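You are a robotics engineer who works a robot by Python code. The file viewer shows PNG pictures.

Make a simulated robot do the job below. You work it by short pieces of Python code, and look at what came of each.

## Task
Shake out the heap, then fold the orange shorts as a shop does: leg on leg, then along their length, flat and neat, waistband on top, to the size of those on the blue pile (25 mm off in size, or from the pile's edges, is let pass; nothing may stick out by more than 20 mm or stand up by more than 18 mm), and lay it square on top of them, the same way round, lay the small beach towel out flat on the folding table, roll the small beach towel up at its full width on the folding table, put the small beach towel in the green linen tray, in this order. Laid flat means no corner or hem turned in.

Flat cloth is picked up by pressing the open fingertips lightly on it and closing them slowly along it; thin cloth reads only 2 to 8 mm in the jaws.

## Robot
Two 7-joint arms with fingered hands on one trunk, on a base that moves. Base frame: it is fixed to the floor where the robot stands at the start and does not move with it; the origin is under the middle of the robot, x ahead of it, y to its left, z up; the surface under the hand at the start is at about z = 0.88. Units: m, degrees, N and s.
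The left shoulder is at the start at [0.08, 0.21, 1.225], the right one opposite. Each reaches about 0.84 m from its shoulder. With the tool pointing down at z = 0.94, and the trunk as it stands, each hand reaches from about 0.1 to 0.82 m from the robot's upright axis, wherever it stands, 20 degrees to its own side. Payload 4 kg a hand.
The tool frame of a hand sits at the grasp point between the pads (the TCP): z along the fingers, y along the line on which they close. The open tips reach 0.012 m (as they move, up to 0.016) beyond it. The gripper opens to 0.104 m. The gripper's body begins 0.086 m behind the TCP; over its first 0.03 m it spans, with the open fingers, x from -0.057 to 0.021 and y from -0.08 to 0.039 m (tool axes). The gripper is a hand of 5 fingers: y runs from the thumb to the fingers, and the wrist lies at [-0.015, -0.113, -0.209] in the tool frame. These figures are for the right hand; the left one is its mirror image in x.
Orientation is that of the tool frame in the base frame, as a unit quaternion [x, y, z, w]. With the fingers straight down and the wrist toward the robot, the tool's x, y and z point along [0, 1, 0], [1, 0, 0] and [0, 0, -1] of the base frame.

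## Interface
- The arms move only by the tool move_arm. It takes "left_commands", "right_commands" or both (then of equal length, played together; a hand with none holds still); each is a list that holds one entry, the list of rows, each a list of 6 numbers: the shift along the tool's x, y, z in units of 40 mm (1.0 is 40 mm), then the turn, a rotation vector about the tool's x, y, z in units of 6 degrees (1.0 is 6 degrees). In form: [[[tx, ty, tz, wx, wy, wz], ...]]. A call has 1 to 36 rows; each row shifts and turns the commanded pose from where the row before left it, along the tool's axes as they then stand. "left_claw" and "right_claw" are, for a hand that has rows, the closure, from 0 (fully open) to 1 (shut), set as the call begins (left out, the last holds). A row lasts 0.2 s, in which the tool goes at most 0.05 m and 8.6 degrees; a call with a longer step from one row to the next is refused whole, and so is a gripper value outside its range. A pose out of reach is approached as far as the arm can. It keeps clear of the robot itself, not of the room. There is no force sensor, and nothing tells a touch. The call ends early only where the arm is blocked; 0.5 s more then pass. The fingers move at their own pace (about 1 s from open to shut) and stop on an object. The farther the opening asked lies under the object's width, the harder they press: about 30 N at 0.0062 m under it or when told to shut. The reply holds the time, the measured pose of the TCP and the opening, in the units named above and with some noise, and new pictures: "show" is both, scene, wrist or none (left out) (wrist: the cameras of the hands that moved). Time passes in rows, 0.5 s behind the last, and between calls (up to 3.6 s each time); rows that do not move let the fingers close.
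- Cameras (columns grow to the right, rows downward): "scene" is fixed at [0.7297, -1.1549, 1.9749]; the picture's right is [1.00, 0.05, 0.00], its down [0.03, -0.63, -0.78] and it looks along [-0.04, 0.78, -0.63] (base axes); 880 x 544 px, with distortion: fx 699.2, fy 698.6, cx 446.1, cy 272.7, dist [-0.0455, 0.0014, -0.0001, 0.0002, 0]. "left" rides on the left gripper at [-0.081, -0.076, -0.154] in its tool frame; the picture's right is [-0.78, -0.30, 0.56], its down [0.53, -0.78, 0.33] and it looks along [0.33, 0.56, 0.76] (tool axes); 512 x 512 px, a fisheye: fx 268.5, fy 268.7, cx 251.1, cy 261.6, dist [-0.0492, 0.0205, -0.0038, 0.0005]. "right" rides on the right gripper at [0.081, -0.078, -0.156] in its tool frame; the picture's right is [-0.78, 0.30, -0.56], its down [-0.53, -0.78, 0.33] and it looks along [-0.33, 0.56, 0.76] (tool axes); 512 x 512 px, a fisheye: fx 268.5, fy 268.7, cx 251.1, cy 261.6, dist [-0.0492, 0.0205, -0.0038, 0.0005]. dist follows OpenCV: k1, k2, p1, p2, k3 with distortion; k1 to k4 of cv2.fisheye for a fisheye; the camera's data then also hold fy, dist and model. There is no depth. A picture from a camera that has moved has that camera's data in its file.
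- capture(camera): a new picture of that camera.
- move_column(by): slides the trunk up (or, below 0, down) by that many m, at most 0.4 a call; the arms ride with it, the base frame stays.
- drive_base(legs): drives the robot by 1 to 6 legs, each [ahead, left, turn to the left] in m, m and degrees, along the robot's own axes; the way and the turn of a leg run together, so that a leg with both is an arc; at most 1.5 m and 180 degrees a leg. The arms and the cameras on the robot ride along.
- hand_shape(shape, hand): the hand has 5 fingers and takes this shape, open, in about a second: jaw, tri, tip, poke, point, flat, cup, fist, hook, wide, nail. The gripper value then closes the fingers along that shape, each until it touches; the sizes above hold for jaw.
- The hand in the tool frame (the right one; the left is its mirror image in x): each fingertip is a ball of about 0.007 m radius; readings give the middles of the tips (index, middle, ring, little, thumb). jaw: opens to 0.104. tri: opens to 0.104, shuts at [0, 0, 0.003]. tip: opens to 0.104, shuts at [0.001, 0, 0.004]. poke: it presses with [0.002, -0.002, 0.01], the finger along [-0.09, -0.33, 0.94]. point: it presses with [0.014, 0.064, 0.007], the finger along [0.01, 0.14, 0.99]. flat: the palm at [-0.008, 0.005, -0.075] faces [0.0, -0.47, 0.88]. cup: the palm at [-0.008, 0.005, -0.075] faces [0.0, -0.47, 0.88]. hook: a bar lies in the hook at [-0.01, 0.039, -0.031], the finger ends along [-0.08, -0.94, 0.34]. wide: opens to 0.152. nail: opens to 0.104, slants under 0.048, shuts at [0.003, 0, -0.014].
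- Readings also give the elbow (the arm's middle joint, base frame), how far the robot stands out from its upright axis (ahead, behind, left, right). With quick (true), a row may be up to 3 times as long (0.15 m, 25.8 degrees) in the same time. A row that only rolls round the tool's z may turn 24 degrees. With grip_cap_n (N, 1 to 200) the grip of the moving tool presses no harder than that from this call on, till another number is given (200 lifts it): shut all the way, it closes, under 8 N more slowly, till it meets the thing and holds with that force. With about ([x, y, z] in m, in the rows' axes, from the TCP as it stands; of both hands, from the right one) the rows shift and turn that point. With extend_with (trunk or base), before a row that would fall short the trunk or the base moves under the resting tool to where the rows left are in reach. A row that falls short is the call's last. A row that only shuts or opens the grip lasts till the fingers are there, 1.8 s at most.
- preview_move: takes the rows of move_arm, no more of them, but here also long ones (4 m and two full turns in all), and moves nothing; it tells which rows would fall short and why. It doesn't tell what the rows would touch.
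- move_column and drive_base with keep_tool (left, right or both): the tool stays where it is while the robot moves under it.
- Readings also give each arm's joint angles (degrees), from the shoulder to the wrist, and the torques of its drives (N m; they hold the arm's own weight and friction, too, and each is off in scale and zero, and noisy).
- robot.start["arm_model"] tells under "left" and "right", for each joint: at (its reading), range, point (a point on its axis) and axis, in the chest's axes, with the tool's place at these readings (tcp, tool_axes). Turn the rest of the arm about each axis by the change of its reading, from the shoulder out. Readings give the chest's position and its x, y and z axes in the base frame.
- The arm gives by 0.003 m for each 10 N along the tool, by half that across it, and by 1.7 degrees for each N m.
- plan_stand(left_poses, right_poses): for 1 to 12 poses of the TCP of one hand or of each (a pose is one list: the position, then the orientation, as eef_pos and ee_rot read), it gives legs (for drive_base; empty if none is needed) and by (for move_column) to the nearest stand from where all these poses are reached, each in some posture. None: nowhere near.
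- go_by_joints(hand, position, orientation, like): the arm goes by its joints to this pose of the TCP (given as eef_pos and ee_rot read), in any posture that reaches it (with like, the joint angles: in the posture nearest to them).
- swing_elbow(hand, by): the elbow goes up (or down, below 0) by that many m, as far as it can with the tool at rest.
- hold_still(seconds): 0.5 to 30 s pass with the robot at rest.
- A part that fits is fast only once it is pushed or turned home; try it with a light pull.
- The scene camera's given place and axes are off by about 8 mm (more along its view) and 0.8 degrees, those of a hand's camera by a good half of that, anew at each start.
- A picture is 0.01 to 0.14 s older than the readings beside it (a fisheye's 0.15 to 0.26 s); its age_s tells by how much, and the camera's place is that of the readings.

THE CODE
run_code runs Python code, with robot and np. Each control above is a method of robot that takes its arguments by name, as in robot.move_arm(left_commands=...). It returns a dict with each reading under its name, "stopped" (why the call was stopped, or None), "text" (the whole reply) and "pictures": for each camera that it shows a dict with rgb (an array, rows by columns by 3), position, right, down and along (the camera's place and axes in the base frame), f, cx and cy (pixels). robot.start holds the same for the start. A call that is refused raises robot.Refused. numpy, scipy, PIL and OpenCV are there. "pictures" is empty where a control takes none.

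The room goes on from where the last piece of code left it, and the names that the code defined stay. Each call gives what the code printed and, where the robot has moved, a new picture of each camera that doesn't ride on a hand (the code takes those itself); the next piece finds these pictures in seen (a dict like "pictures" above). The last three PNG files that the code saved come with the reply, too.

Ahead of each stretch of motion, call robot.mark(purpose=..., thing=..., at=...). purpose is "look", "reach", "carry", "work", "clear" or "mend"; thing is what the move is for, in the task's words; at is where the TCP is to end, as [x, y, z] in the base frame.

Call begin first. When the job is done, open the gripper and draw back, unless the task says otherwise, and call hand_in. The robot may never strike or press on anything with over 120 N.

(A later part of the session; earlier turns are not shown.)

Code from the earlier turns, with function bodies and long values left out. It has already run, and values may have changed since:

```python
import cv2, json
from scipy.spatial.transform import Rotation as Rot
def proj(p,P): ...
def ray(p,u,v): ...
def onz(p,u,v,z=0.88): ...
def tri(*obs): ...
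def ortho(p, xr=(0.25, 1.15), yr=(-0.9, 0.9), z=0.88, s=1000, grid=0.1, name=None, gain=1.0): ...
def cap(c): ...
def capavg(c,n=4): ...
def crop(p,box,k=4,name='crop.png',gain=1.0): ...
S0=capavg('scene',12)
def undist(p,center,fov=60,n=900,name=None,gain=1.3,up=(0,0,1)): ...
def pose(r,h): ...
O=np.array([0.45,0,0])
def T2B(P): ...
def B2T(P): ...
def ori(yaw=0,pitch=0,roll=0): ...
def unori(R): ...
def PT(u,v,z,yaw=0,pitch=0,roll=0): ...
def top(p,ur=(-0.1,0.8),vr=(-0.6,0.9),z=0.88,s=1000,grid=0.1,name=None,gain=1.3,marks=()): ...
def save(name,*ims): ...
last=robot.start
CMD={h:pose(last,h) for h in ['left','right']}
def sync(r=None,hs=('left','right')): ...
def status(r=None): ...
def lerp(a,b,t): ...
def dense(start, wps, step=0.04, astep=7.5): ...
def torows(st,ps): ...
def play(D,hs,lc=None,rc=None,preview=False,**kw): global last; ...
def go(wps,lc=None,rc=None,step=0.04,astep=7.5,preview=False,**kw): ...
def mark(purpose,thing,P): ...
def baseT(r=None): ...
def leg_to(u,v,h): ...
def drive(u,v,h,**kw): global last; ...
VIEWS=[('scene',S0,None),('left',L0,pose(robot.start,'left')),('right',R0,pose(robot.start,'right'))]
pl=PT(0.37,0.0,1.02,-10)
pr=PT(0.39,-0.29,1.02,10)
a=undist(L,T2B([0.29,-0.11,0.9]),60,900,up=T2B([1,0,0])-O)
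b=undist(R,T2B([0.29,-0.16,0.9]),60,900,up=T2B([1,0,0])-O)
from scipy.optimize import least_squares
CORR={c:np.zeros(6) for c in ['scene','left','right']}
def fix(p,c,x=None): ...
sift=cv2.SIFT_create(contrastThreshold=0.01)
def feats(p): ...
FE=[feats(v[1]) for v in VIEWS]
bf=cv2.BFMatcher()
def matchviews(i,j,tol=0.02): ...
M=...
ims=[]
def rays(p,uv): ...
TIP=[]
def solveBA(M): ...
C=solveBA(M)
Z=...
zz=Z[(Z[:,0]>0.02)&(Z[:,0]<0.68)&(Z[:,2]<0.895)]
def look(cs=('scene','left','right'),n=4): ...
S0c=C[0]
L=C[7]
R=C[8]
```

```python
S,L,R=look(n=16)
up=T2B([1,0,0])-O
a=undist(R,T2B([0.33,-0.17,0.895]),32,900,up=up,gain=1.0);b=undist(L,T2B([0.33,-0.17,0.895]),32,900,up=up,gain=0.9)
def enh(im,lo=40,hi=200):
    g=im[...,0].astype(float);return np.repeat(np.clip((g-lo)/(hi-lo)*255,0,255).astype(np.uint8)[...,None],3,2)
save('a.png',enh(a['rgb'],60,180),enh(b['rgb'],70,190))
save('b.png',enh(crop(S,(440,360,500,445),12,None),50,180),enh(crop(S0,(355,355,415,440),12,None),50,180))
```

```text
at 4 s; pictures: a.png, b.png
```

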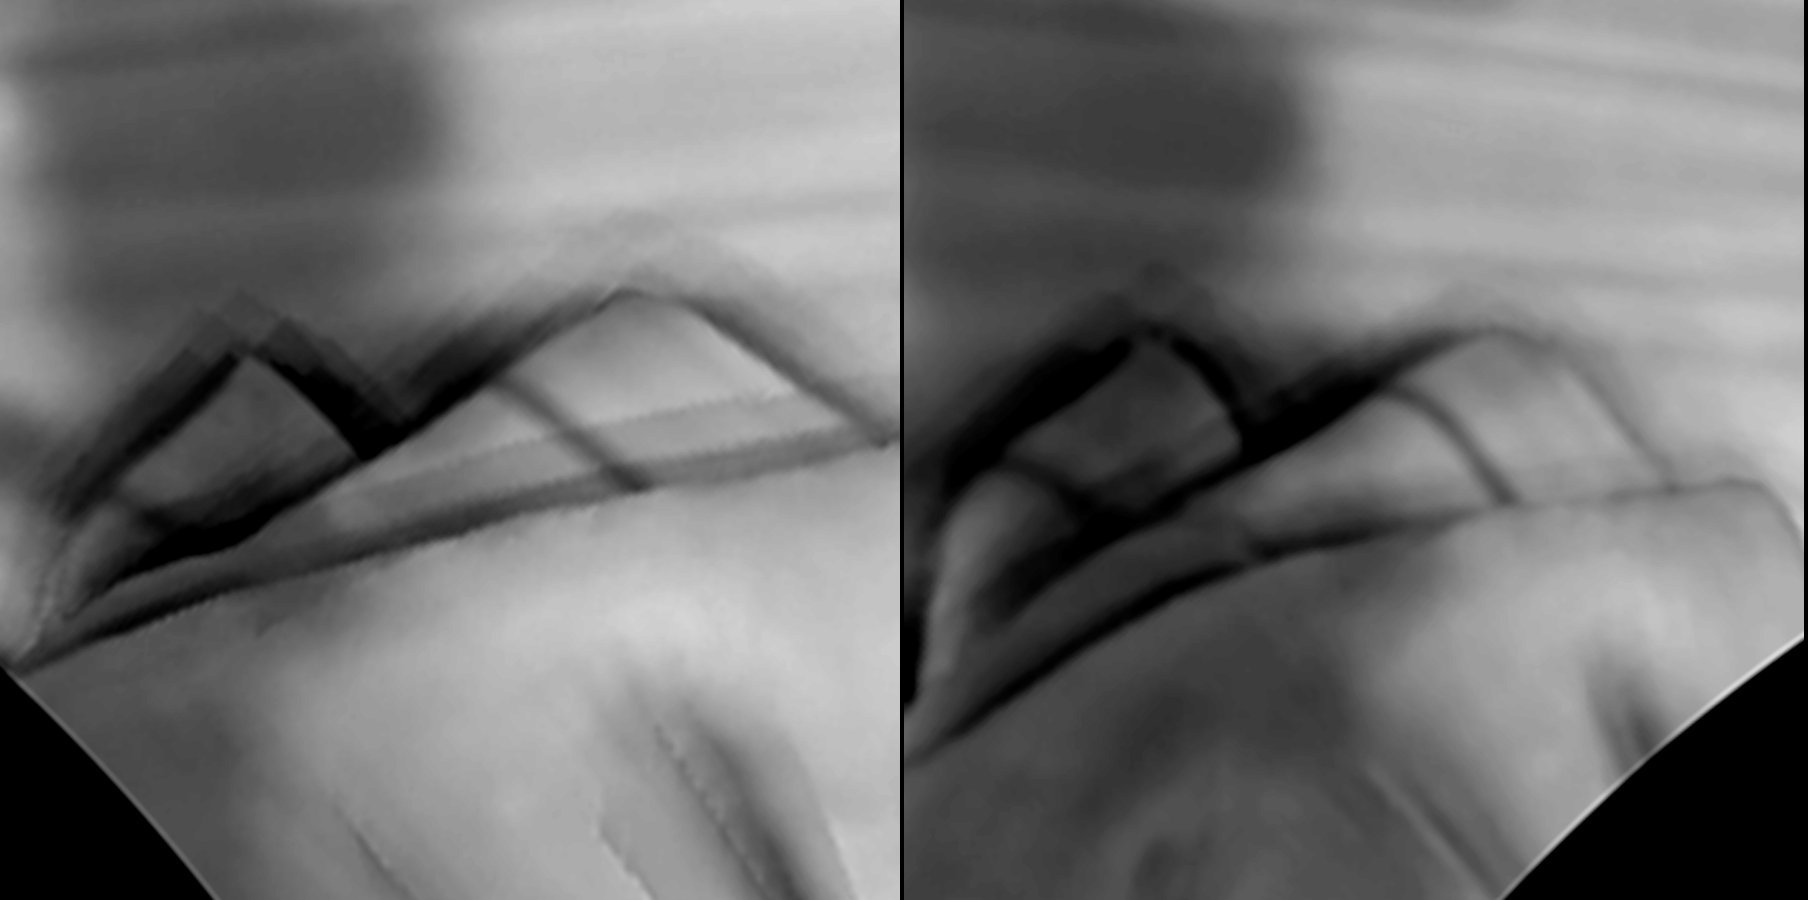

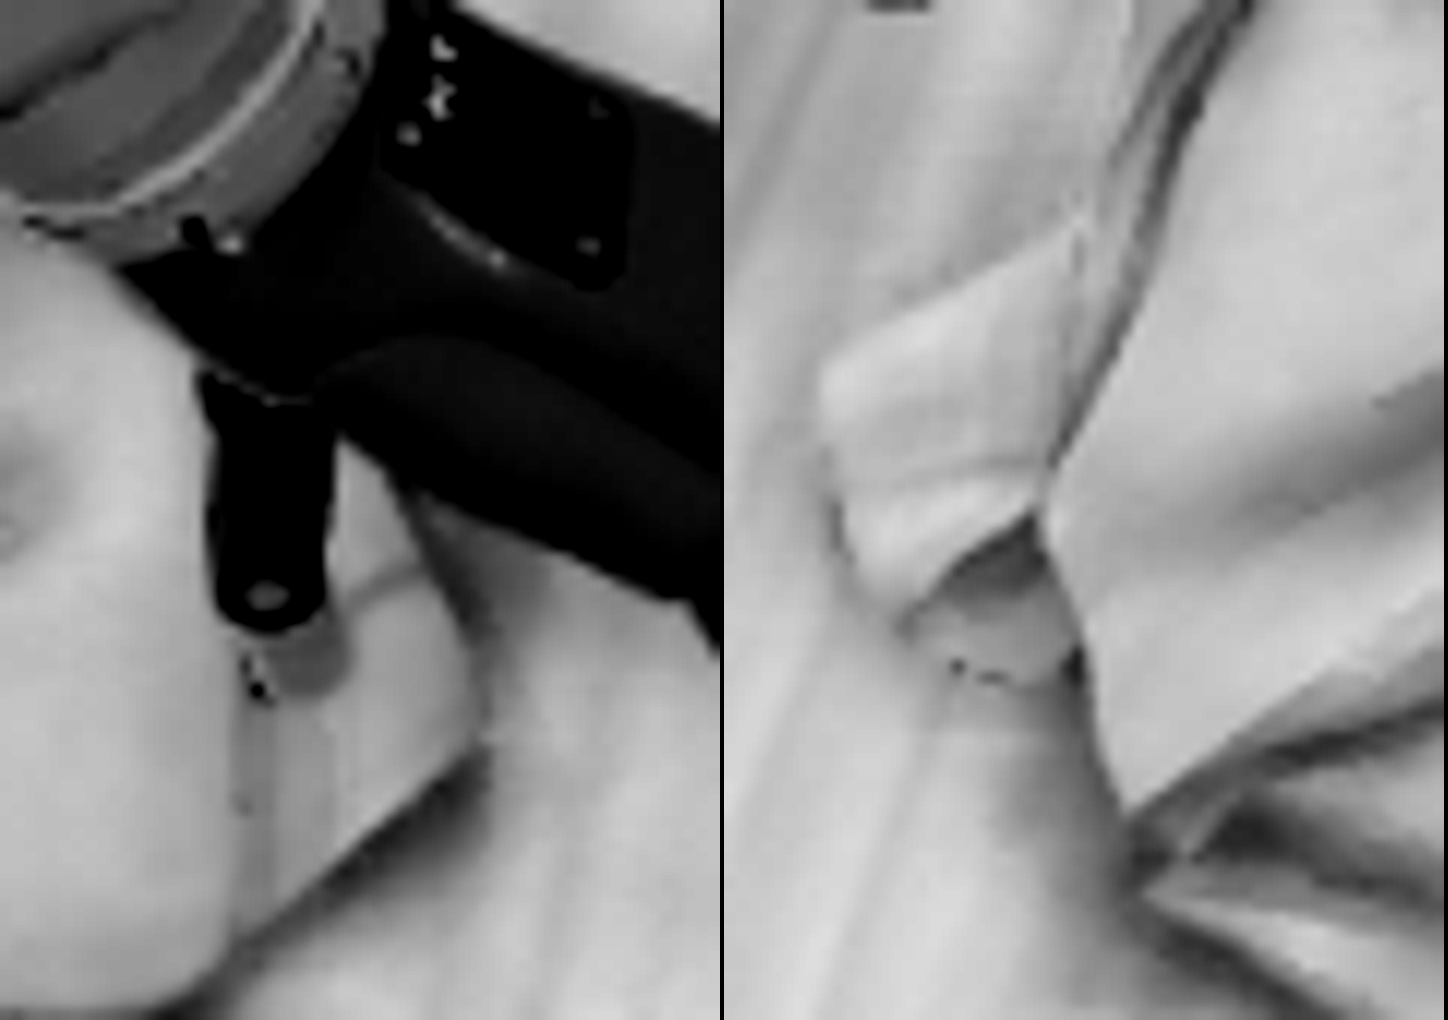

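```python
ZT=0.881
pl=PT(0.349,-0.117,0.925,20,-20);pr=PT(0.22,-0.45,1.10,35,10)
go([(pl,pr)],preview=True)
mark('reach','orange shorts',PT(0.331,-0.123,0.9))
go([(PT(0.36,-0.06,0.975,5,-10),PT(0.30,-0.39,1.06,22,5)),(pl,pr)],lc=0.76,rc=0.4,step=0.035);status()
S,L,R=look()
def tips(h,r=None):
    r=r or last;p,Rr=pose(r,h);return B2T(p+Rr.apply(r[h+'_fingertips']))
print(tips('left').round(4))
a=undist(L,T2B([0.34,-0.12,0.9]),40,800,up=up,gain=1.2);b=undist(R,T2B([0.34,-0.12,0.9]),25,800,up=(0,0,1))
save('a.png',a['rgb'],b['rgb'])
```

```text
every row is in reach
left fingertips at the last pose, as now bent (base frame): [[0.799, -0.186, 0.909], [0.797, -0.17, 0.909], [0.797, -0.153, 0.913], [0.801, -0.137, 0.923], [0.727, -0.19, 0.936]]
right fingertips at the last pose, as now bent (base frame): [[0.601, -0.465, 1.103], [0.608, -0.481, 1.104], [0.614, -0.495, 1.108], [0.62, -0.51, 1.12], [0.534, -0.5, 1.091]]
left T [ 0.3479 -0.1174  0.9239] ypr [ 20.2 -20.1   0.1] err mm [-1.1 -0.4 -1.1] ang 0.2 w 0.0243 J [-19, 80, -60, 15, 45, -77, 54] elb [0.06 0.06 1.16]
right T [ 0.215  -0.4515  1.0992] ypr [35.   9.9 -0.4] err mm [-5.  -1.5 -0.8] ang 0.4 w 0.0624 J [57, 60, -26, 84, 69, -101, -35] elb [-0.09 -0.49  1.06]
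base T [-0.304 -0.07 ] -0.1 chest z 1.2248 t 6.9 stopped None
[[ 0.366  -0.1173  0.9127]
 [ 0.3593 -0.101   0.9137]
 [ 0.3566 -0.0854  0.9176]
 [ 0.3563 -0.0687  0.9278]
 [ 0.3287 -0.124   0.9275]]
at 7 s; pictures: scene, a.png
```

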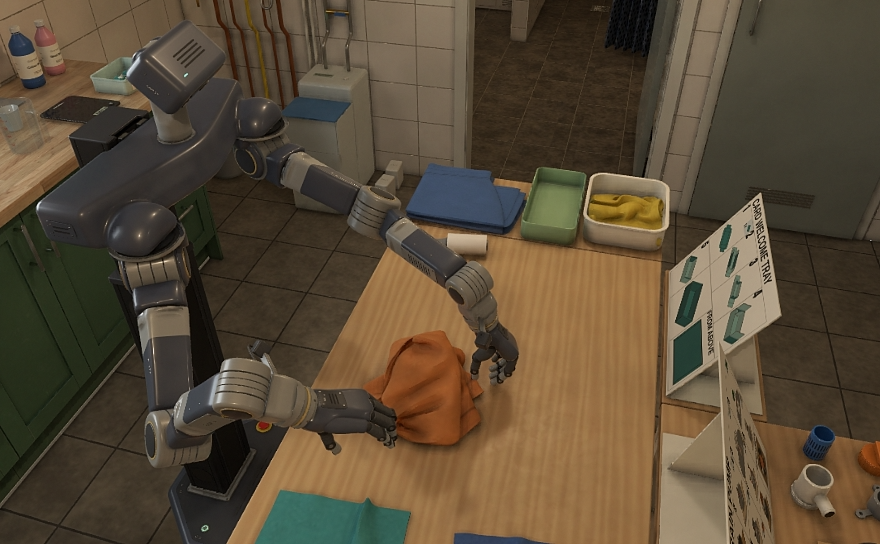

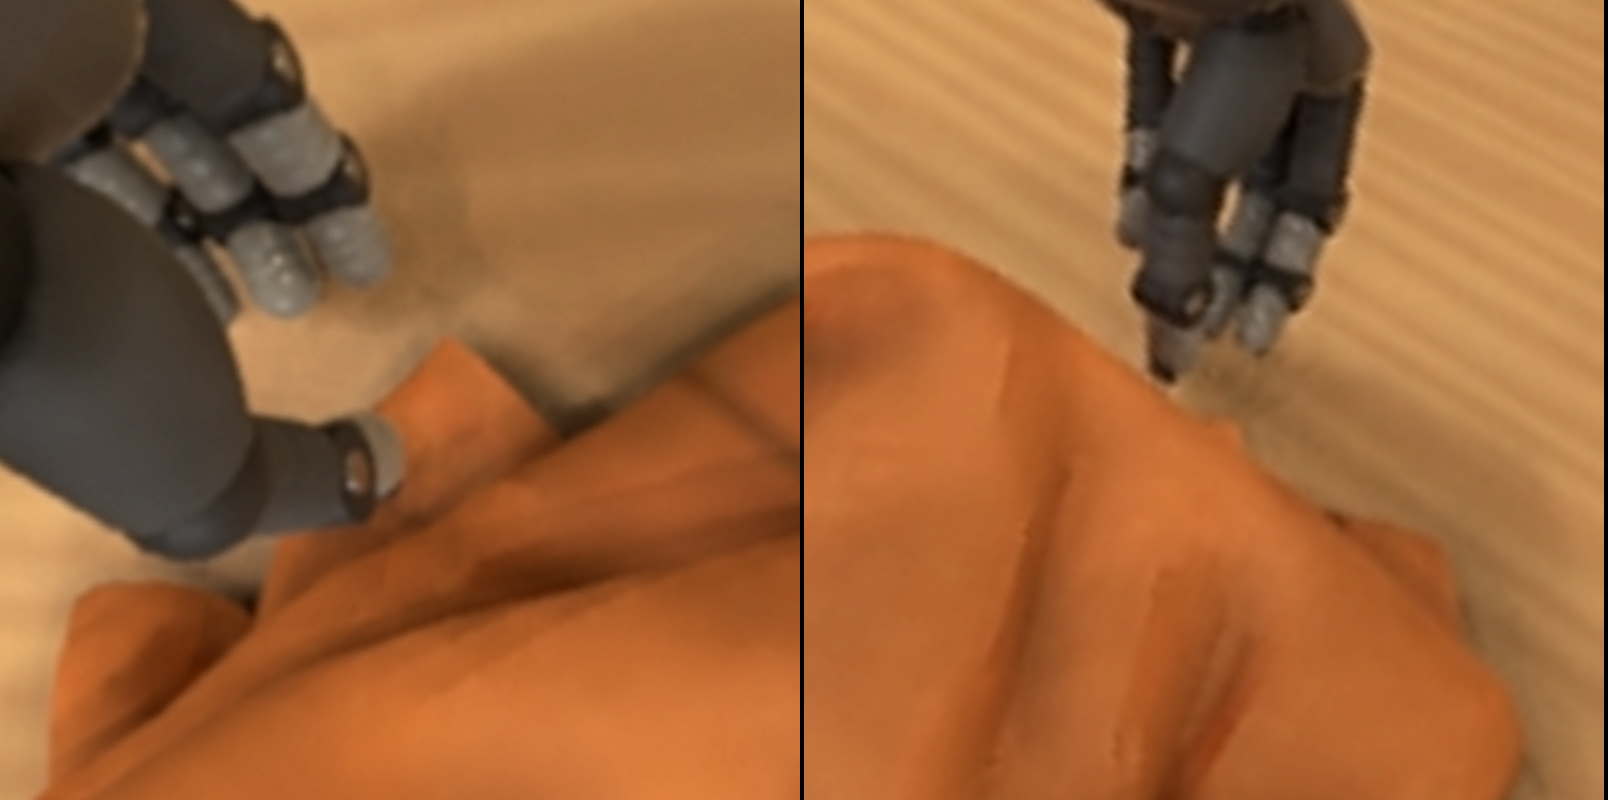

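```python
X,e=tri((a,447,338),(S0c,345+1110/8-.5,315+610/8-.5));print(B2T(X),e)
pl=PT(0.344,-0.121,0.900,20,-20)
go([(pl,None)],preview=True)
go([(pl,None)],step=0.01);status()
print(tips('left').round(4))
S,L=look(('scene','left'))
a=undist(L,T2B([0.34,-0.12,0.9]),40,800,up=up,gain=1.2);b=undist(S,T2B([0.34,-0.12,0.9]),7,800,up=(0,0,1))
save('a.png',a['rgb'],b['rgb'])
```

```text
[ 0.35088784 -0.1296229   0.89745038] [np.float64(0.0017220590747384287), np.float64(0.0017220006015546613)]
every row is in reach
left fingertips at the last pose, as now bent (base frame): [[0.777, -0.192, 0.89], [0.773, -0.175, 0.891], [0.773, -0.159, 0.894], [0.777, -0.142, 0.905], [0.739, -0.191, 0.905]]
left T [ 0.3416 -0.119   0.902 ] ypr [ 20.3 -20.    0.2] err mm [-2.4  2.   2. ] ang 0.3 w 0.0243 J [-19, 77, -60, 17, 44, -76, 56] elb [0.06 0.07 1.14]
right T [ 0.215  -0.4514  1.0992] ypr [35.   9.9 -0.4] err mm [-5.  -1.4 -0.8] ang 0.4 w 0.0624 J [57, 60, -26, 84, 69, -101, -35] elb [-0.09 -0.49  1.06]
base T [-0.304 -0.07 ] -0.1 chest z 1.2248 t 8.7 stopped None
[[ 0.3597 -0.1189  0.8908]
 [ 0.353  -0.1027  0.8919]
 [ 0.3503 -0.087   0.8957]
 [ 0.3499 -0.0704  0.906 ]
 [ 0.3225 -0.1257  0.9056]]
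at 9 s; pictures: scene, a.png
```

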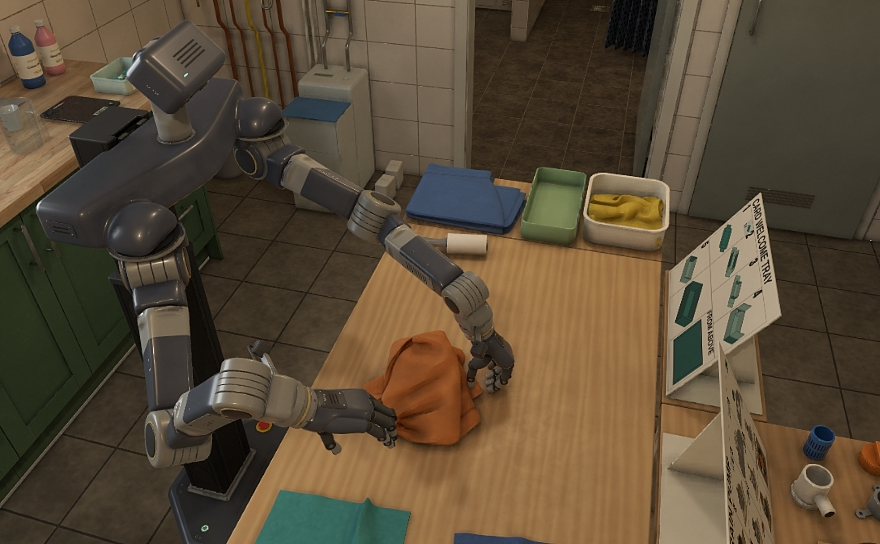

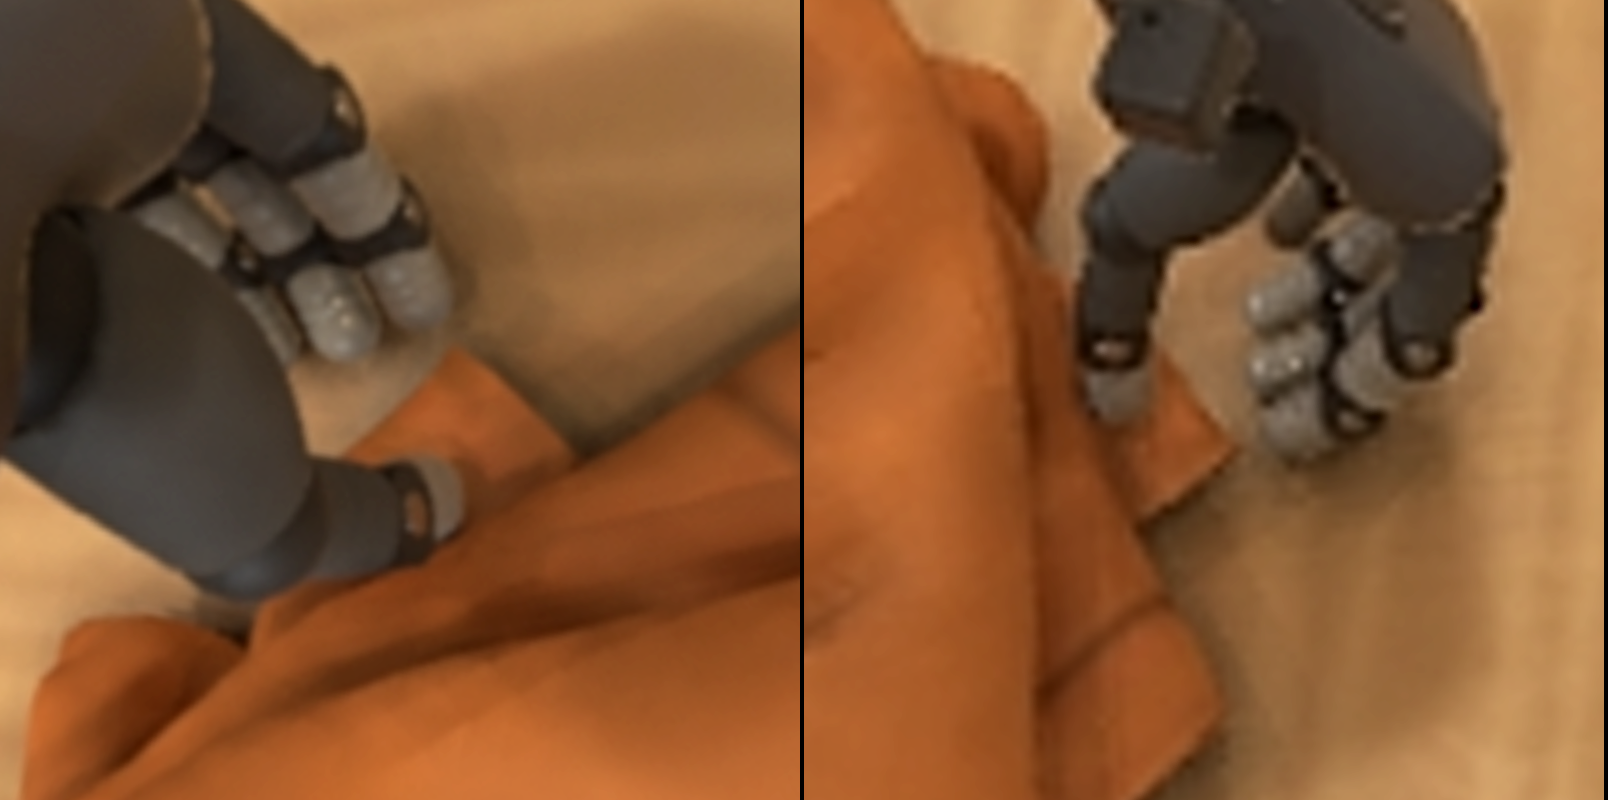

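```python
go([(PT(0.333,-0.126,0.8965,20,-20),None,0.007)],lc=1.0);status();print(tips('left').round(4))
mark('work','orange shorts',PT(0.34,-0.09,0.96))
go([(PT(0.345,-0.09,0.95,15,-12),None,0.02)]);status()
S,L=look(('scene','left'))
c=CMD['left'][0]
a=undist(L,c,45,800,up=up,gain=1.2);b=undist(S,c,12,800,up=(0,0,1))
save('a.png',a['rgb'],b['rgb'])
```

```text
left T [ 0.3297 -0.1241  0.8978] ypr [ 20.3 -20.    0.2] err mm [-3.3  1.9  1.3] ang 0.3 w 0.0046 J [-17, 75, -61, 23, 43, -78, 59] elb [0.06 0.07 1.14]
right T [ 0.2151 -0.4517  1.0991] ypr [35.   9.9 -0.4] err mm [-4.9 -1.7 -0.9] ang 0.4 w 0.0624 J [57, 60, -26, 84, 69, -101, -35] elb [-0.09 -0.49  1.06]
base T [-0.304 -0.07 ] -0.1 chest z 1.2248 t 9.6 stopped None
[[ 0.3368 -0.1286  0.8913]
 [ 0.3327 -0.1116  0.8906]
 [ 0.3289 -0.0958  0.8945]
 [ 0.3283 -0.0788  0.9055]
 [ 0.3174 -0.1283  0.8983]]
left T [ 0.3406 -0.0885  0.9525] ypr [ 15.  -12.1  -0.1] err mm [-4.4  1.5  2.5] ang 0.1 w 0.0 J [-6, 76, -65, 43, 40, -83, 60] elb [0.07 0.13 1.14]
right T [ 0.2149 -0.4515  1.0992] ypr [35.   9.9 -0.4] err mm [-5.1 -1.5 -0.8] ang 0.4 w 0.0624 J [57, 60, -26, 84, 69, -100, -35] elb [-0.09 -0.49  1.06]
base T [-0.304 -0.07 ] -0.1 chest z 1.2251 t 10.9 stopped None
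at 11 s; pictures: scene, a.png
```

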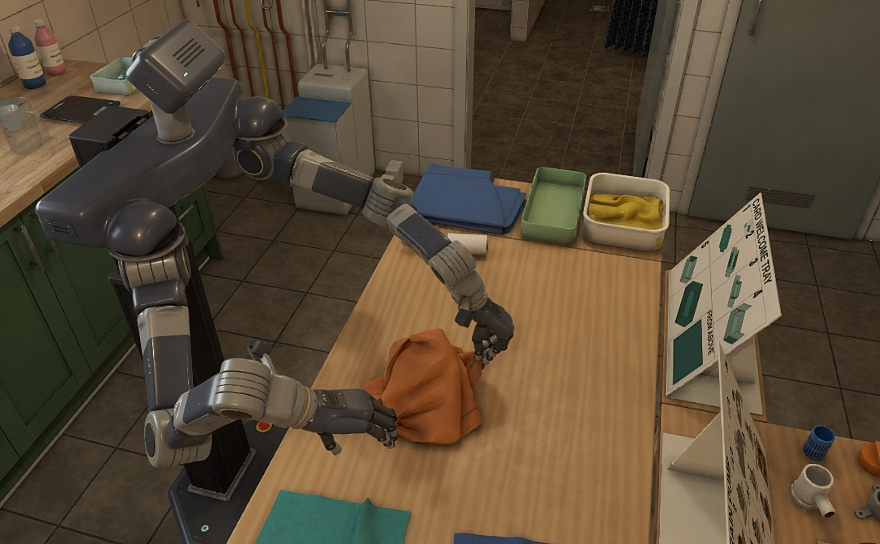

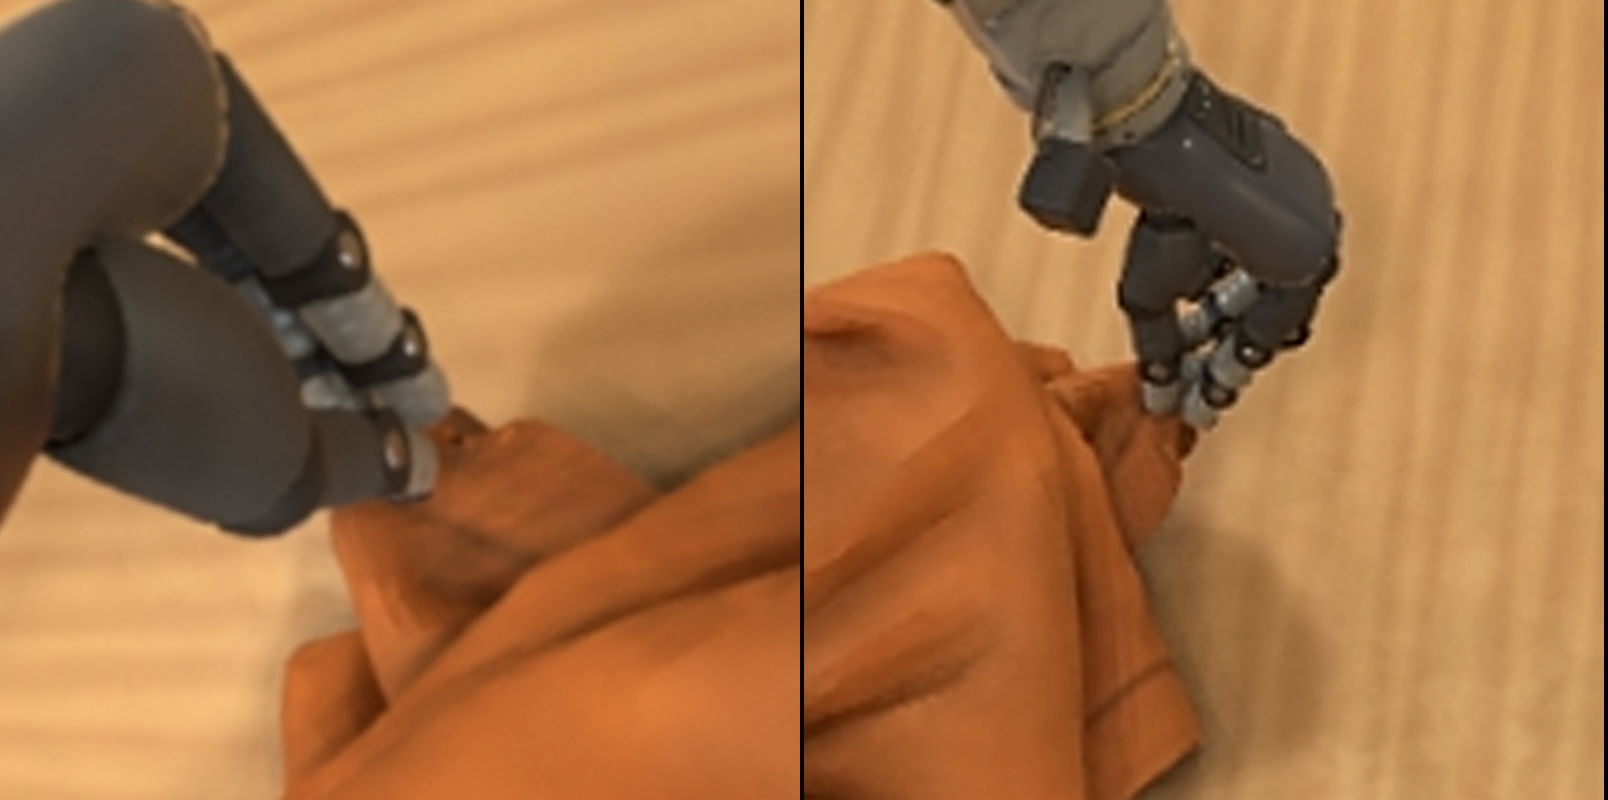

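```python
sync()
mark('work','orange shorts',PT(0.28,0.02,1.56))
w=[(PT(0.33,-0.04,1.10,5,5),None),(PT(0.28,0.02,1.34,-10,40),None)]
go(w,preview=True)
go(w,step=0.04);status()
last=robot.move_column(by=0.22);sync();status()
S,L,R=look()
a=undist(R,T2B([0.28,0.0,1.22]),75,900,up=(0,0,1));b=undist(S,T2B([0.28,0.0,1.22]),32,900,up=(0,0,1))
save('a.png',a['rgb'],b['rgb'])
```

```text
every row is in reach
left fingertips at the last pose, as now bent (base frame): [[0.73, -0.049, 1.338], [0.735, -0.033, 1.337], [0.739, -0.015, 1.338], [0.738, 0.002, 1.35], [0.723, -0.038, 1.329]]
left T [0.2783 0.0199 1.3411] ypr [-10.2  39.9   0.3] err mm [-1.7 -0.1  1.1] ang 0.2 w 0.0 J [30, 96, -47, 100, 40, -82, 45] elb [0.03 0.3  1.24]
right T [ 0.2148 -0.451   1.0995] ypr [35.   9.9 -0.4] err mm [-0.1  0.5  0.3] ang 0.0 w 0.0624 J [57, 60, -26, 83, 69, -100, -35] elb [-0.09 -0.5   1.06]
base T [-0.304 -0.07 ] -0.1 chest z 1.2239 t 13.7 stopped None
left T [0.2792 0.0181 1.5612] ypr [-10.1  39.9   0.4] err mm [0. 0. 0.] ang 0.0 w 0.0 J [30, 96, -48, 100, 40, -82, 46] elb [0.03 0.3  1.46]
right T [ 0.2158 -0.4511  1.3194] ypr [35.   9.9 -0.4] err mm [0. 0. 0.] ang 0.0 w 0.0624 J [57, 60, -26, 83, 69, -101, -35] elb [-0.09 -0.49  1.28]
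base T [-0.304 -0.07 ] -0.1 chest z 1.4425 t 16.9 stopped None
at 18 s; pictures: scene, a.png
```

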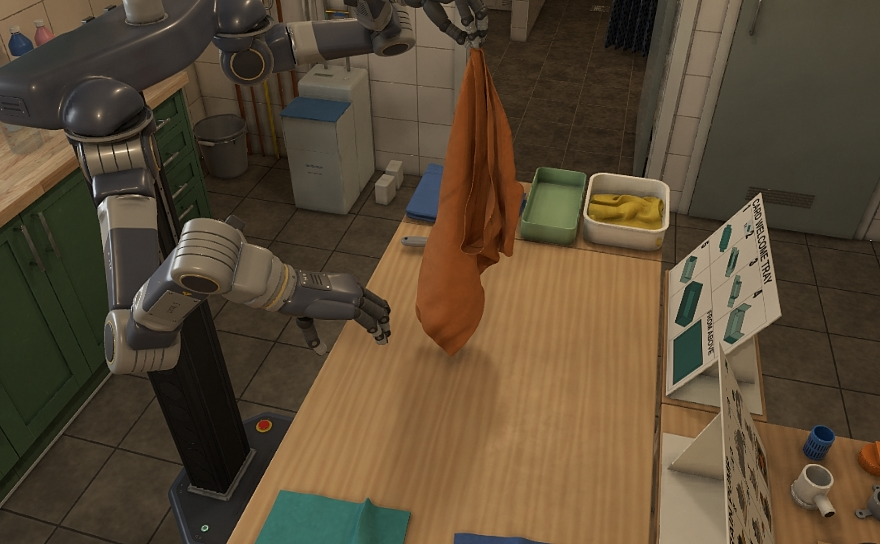

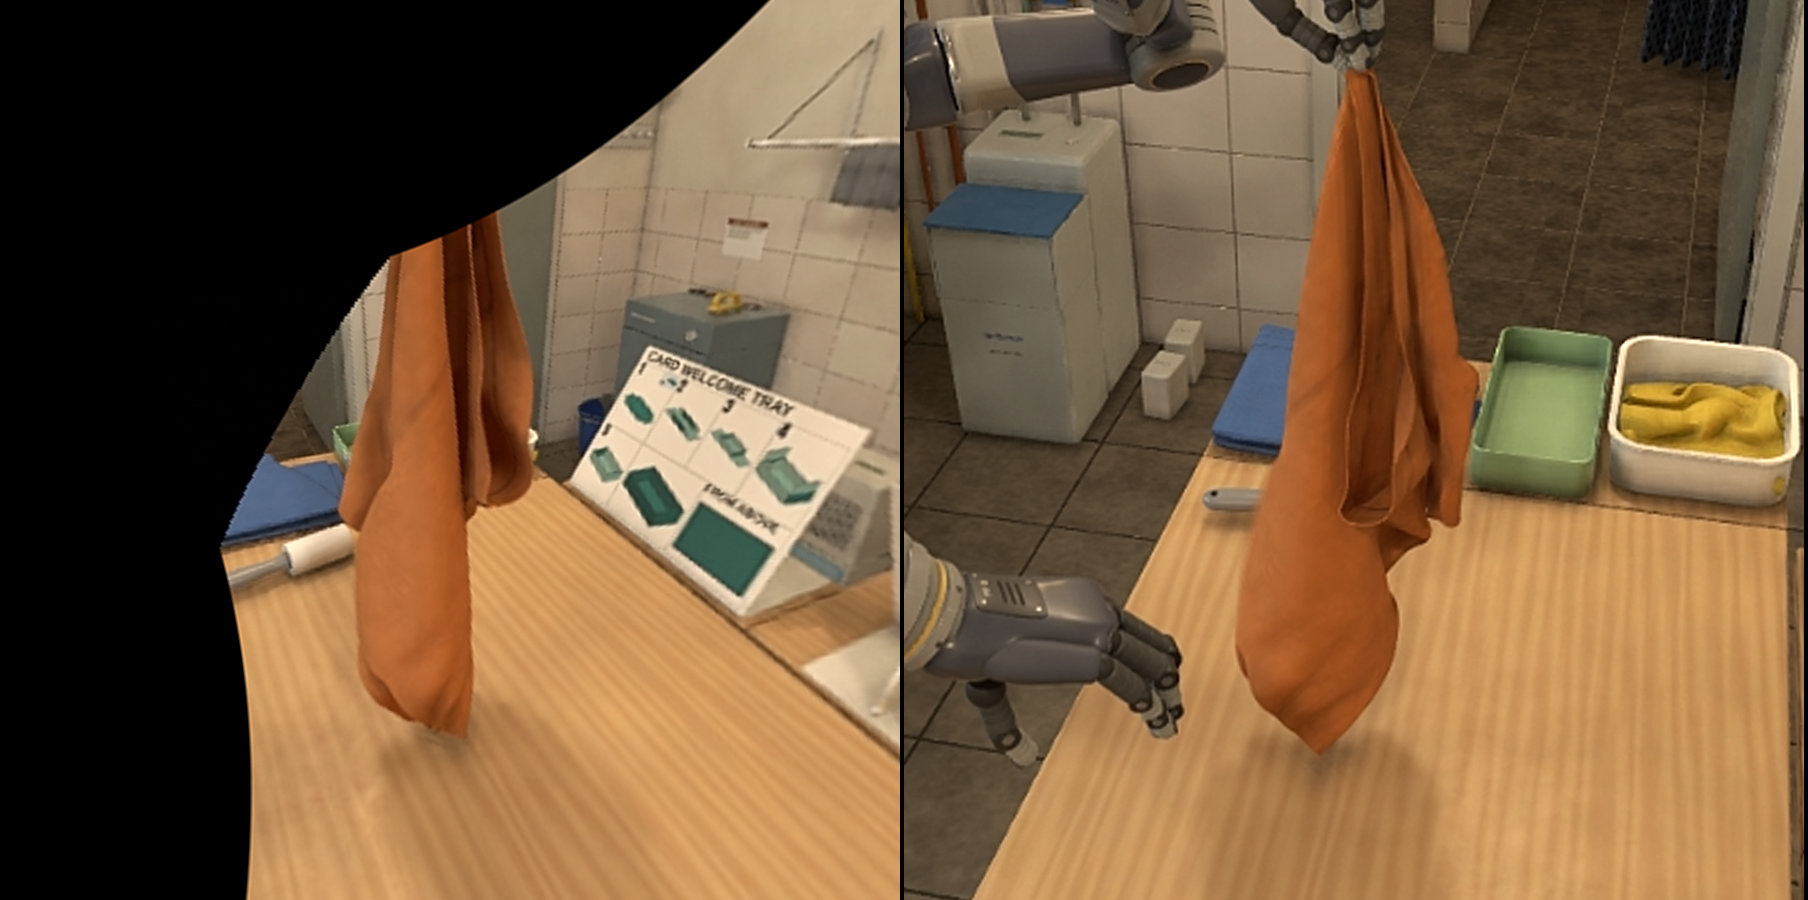

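```python
S,L,R=look(n=8)
b=undist(S,T2B([0.28,0.0,1.28]),24,1200,up=(0,0,1),gain=1.7)
a=undist(R,T2B([0.28,0.0,1.2]),40,800,up=(0,0,1),gain=1.8)
c=undist(L,T2B([0.28,0.0,1.3]),50,900,up=up,gain=1.4)
save('a.png',b['rgb'][:,250:950],a['rgb']);save('b.png',c['rgb'])
```

```text
at 20 s; pictures: a.png, b.png
```

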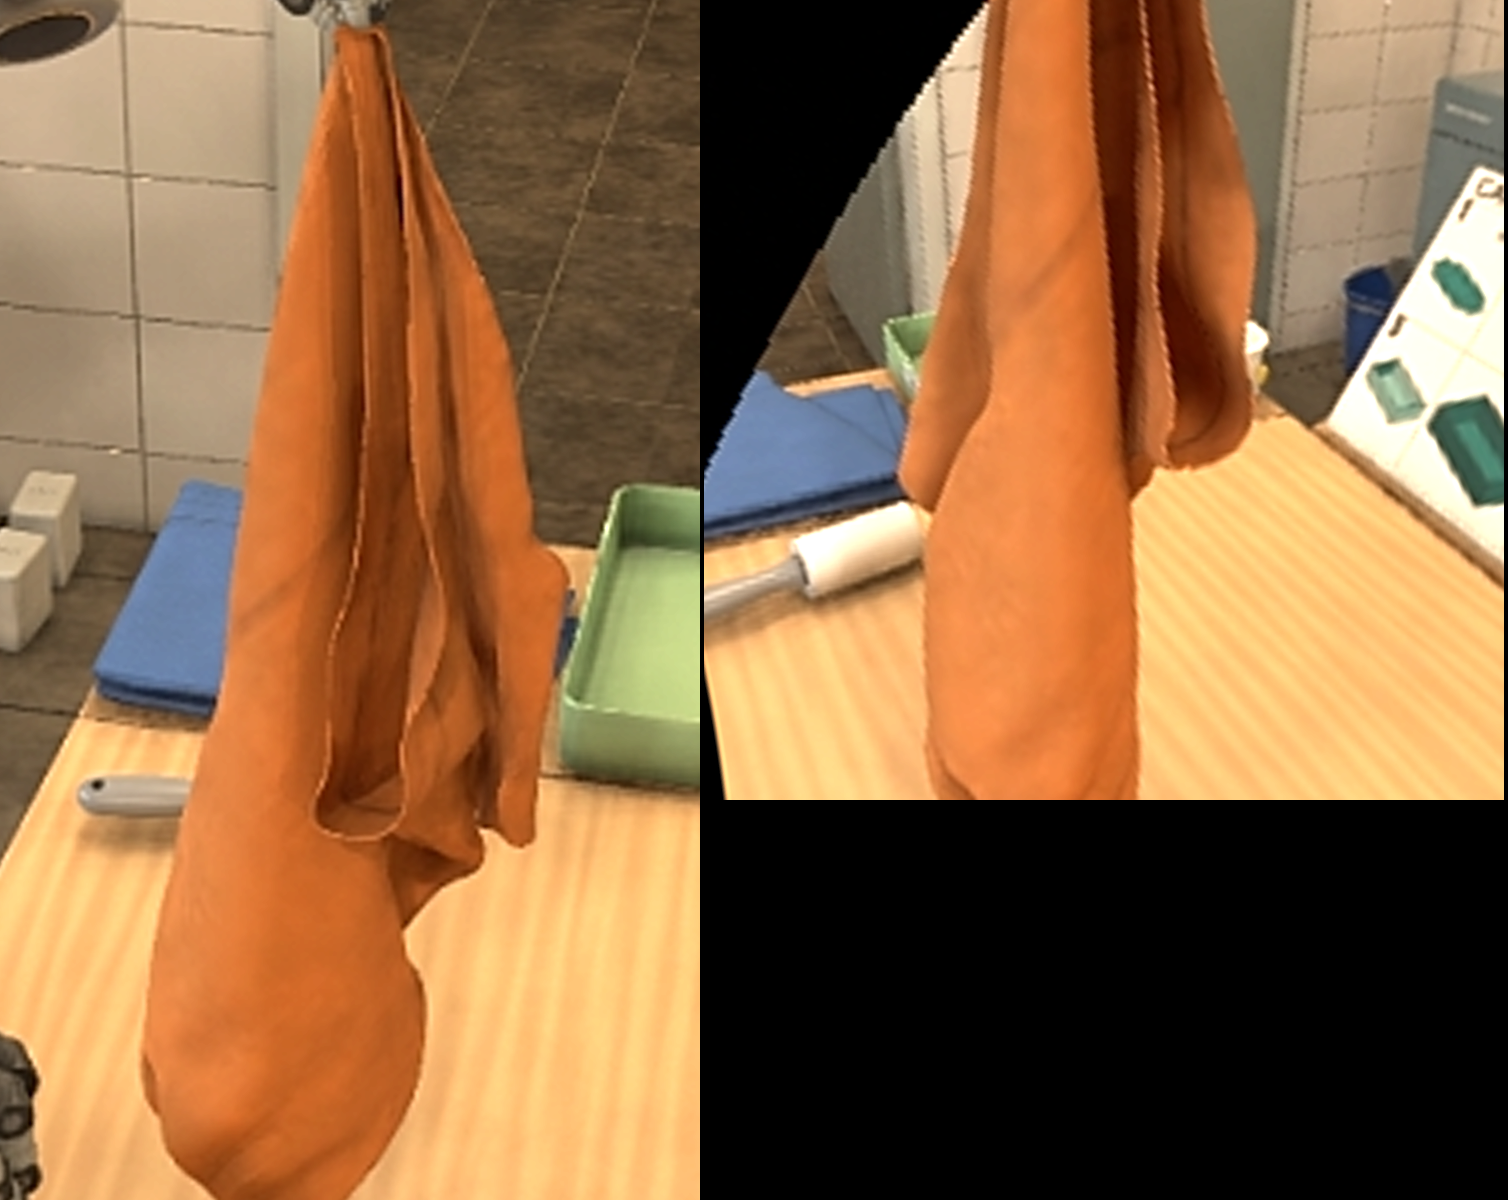

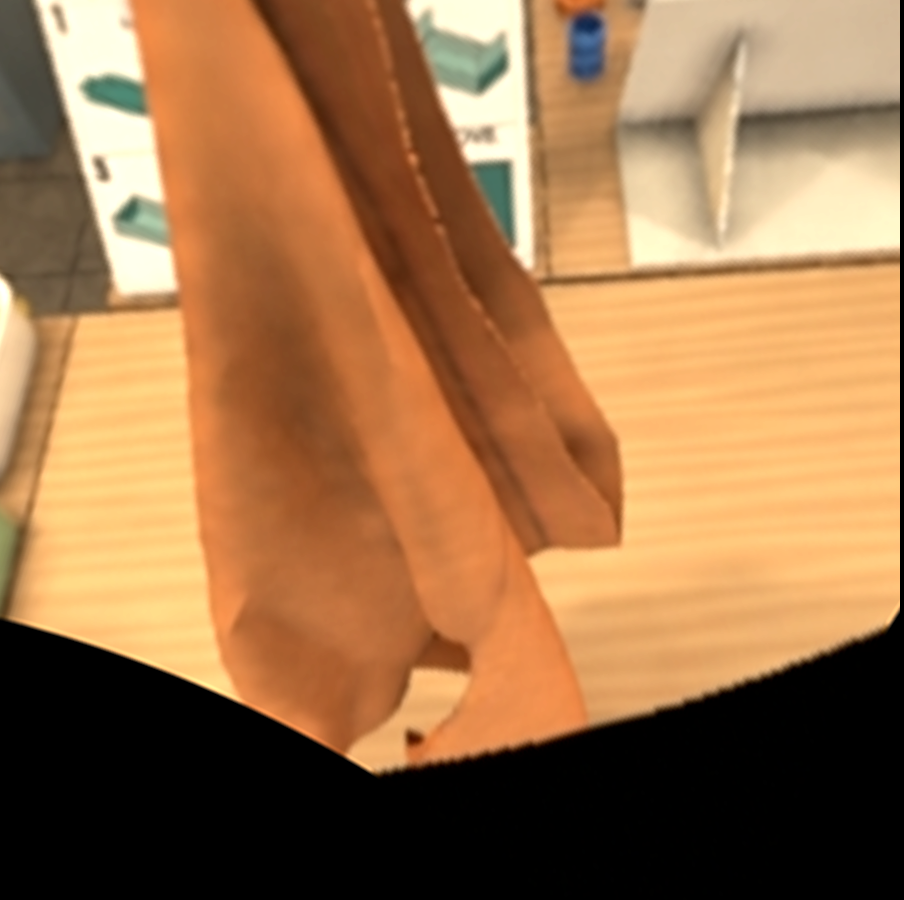

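```python
def epi(src,uv,dst,zs,im,col):
    for z in zs:
        P=onz(src,*uv,z);u,v=proj(dst,P)
        cv2.circle(im,(int(u),int(v)),3,col,-1);cv2.putText(im,f'{z:.2f}',(int(u)+4,int(v)),0,0.4,col,1)
ia=a['rgb'].copy();ic=c['rgb'].copy()
for uv,col in [((610,838),(0,0,255)),((565,815),(0,160,0)),((690,610),(255,255,255)),((780,845),(0,0,0))]:
    for dst,im in [(a,ia),(c,ic)]: epi(b,uv,dst,np.arange(1.08,1.33,0.02),im,col)
save('a.png',ia,ic)
for z in [1.14,1.16,1.18,1.2,1.22]: print(z,B2T(onz(b,610,838,z)).round(3),np.linalg.norm(onz(b,610,838,z)-CMD['left'][0]).round(3))
```

```text
1.14 [0.284 0.003 1.14 ] 0.421
1.16 [ 0.29  -0.022  1.16 ] 0.403
1.18 [ 0.295 -0.047  1.18 ] 0.387
1.2 [ 0.301 -0.073  1.2  ] 0.373
1.22 [ 0.306 -0.098  1.22 ] 0.362
at 20 s; pictures: a.png
```

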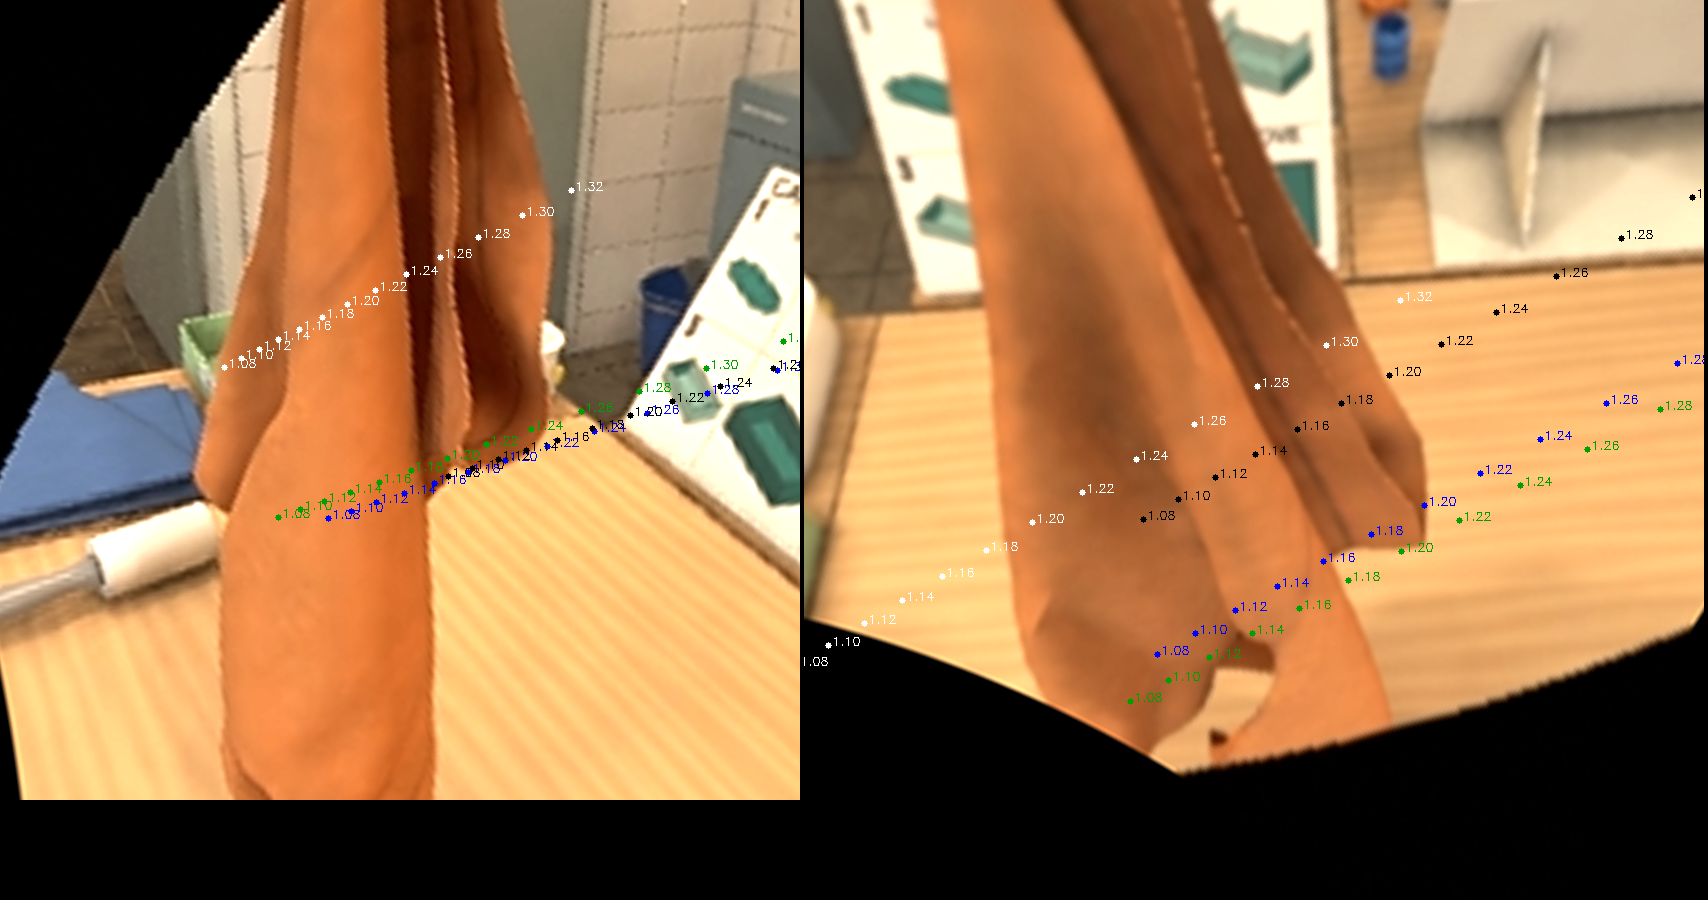

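```python
sync()
G=PT(0.302,-0.056,1.212,0,0,65)
def back(P,d): return (P[0]-P[1].apply([0,0,d]),P[1])
w=[(None,back(G,0.06))]
go(w,preview=True)
mark('reach','orange shorts',G)
go(w,rc=0.42);status()
S,R=look(('scene','right'))
def tipmarks(q,h,P=None,im=None,col=(0,0,255)):
    im=q['rgb'].copy() if im is None else im
    p,Rr=P if P is not None else pose(last,h)
    for t in list(last[h+'_fingertips'])+[[0,0,0]]:
        u,v=proj(q,p+Rr.apply(t));cv2.circle(im,(int(u),int(v)),5,col,1)
    return im
a=undist(R,G[0],55,800,up=(0,0,1),gain=1.6);b=undist(S,G[0],14,800,up=(0,0,1),gain=1.6)
save('a.png',tipmarks(a,'right',G),tipmarks(b,'right',G))
```

```text
every row is in reach
right fingertips at the last pose, as now bent (base frame): [[0.76, -0.172, 1.243], [0.758, -0.179, 1.228], [0.757, -0.189, 1.215], [0.756, -0.207, 1.206], [0.684, -0.159, 1.238]]
left T [0.2802 0.0204 1.5605] ypr [-10.   40.    0.1] err mm [ 0.9  2.2 -0.7] ang 0.2 w 0.0 J [30, 95, -48, 100, 40, -82, 46] elb [0.03 0.3  1.46]
right T [ 0.304  -0.1087  1.2385] ypr [ 0.3 -0.1 64.9] err mm [2.  1.7 1.1] ang 0.3 w 0.0606 J [21, 34, -26, 81, 64, -60, 26] elb [-0.08 -0.34  1.18]
base T [-0.304 -0.07 ] -0.1 chest z 1.4451 t 23.4 stopped None
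at 24 s; pictures: scene, a.png
```

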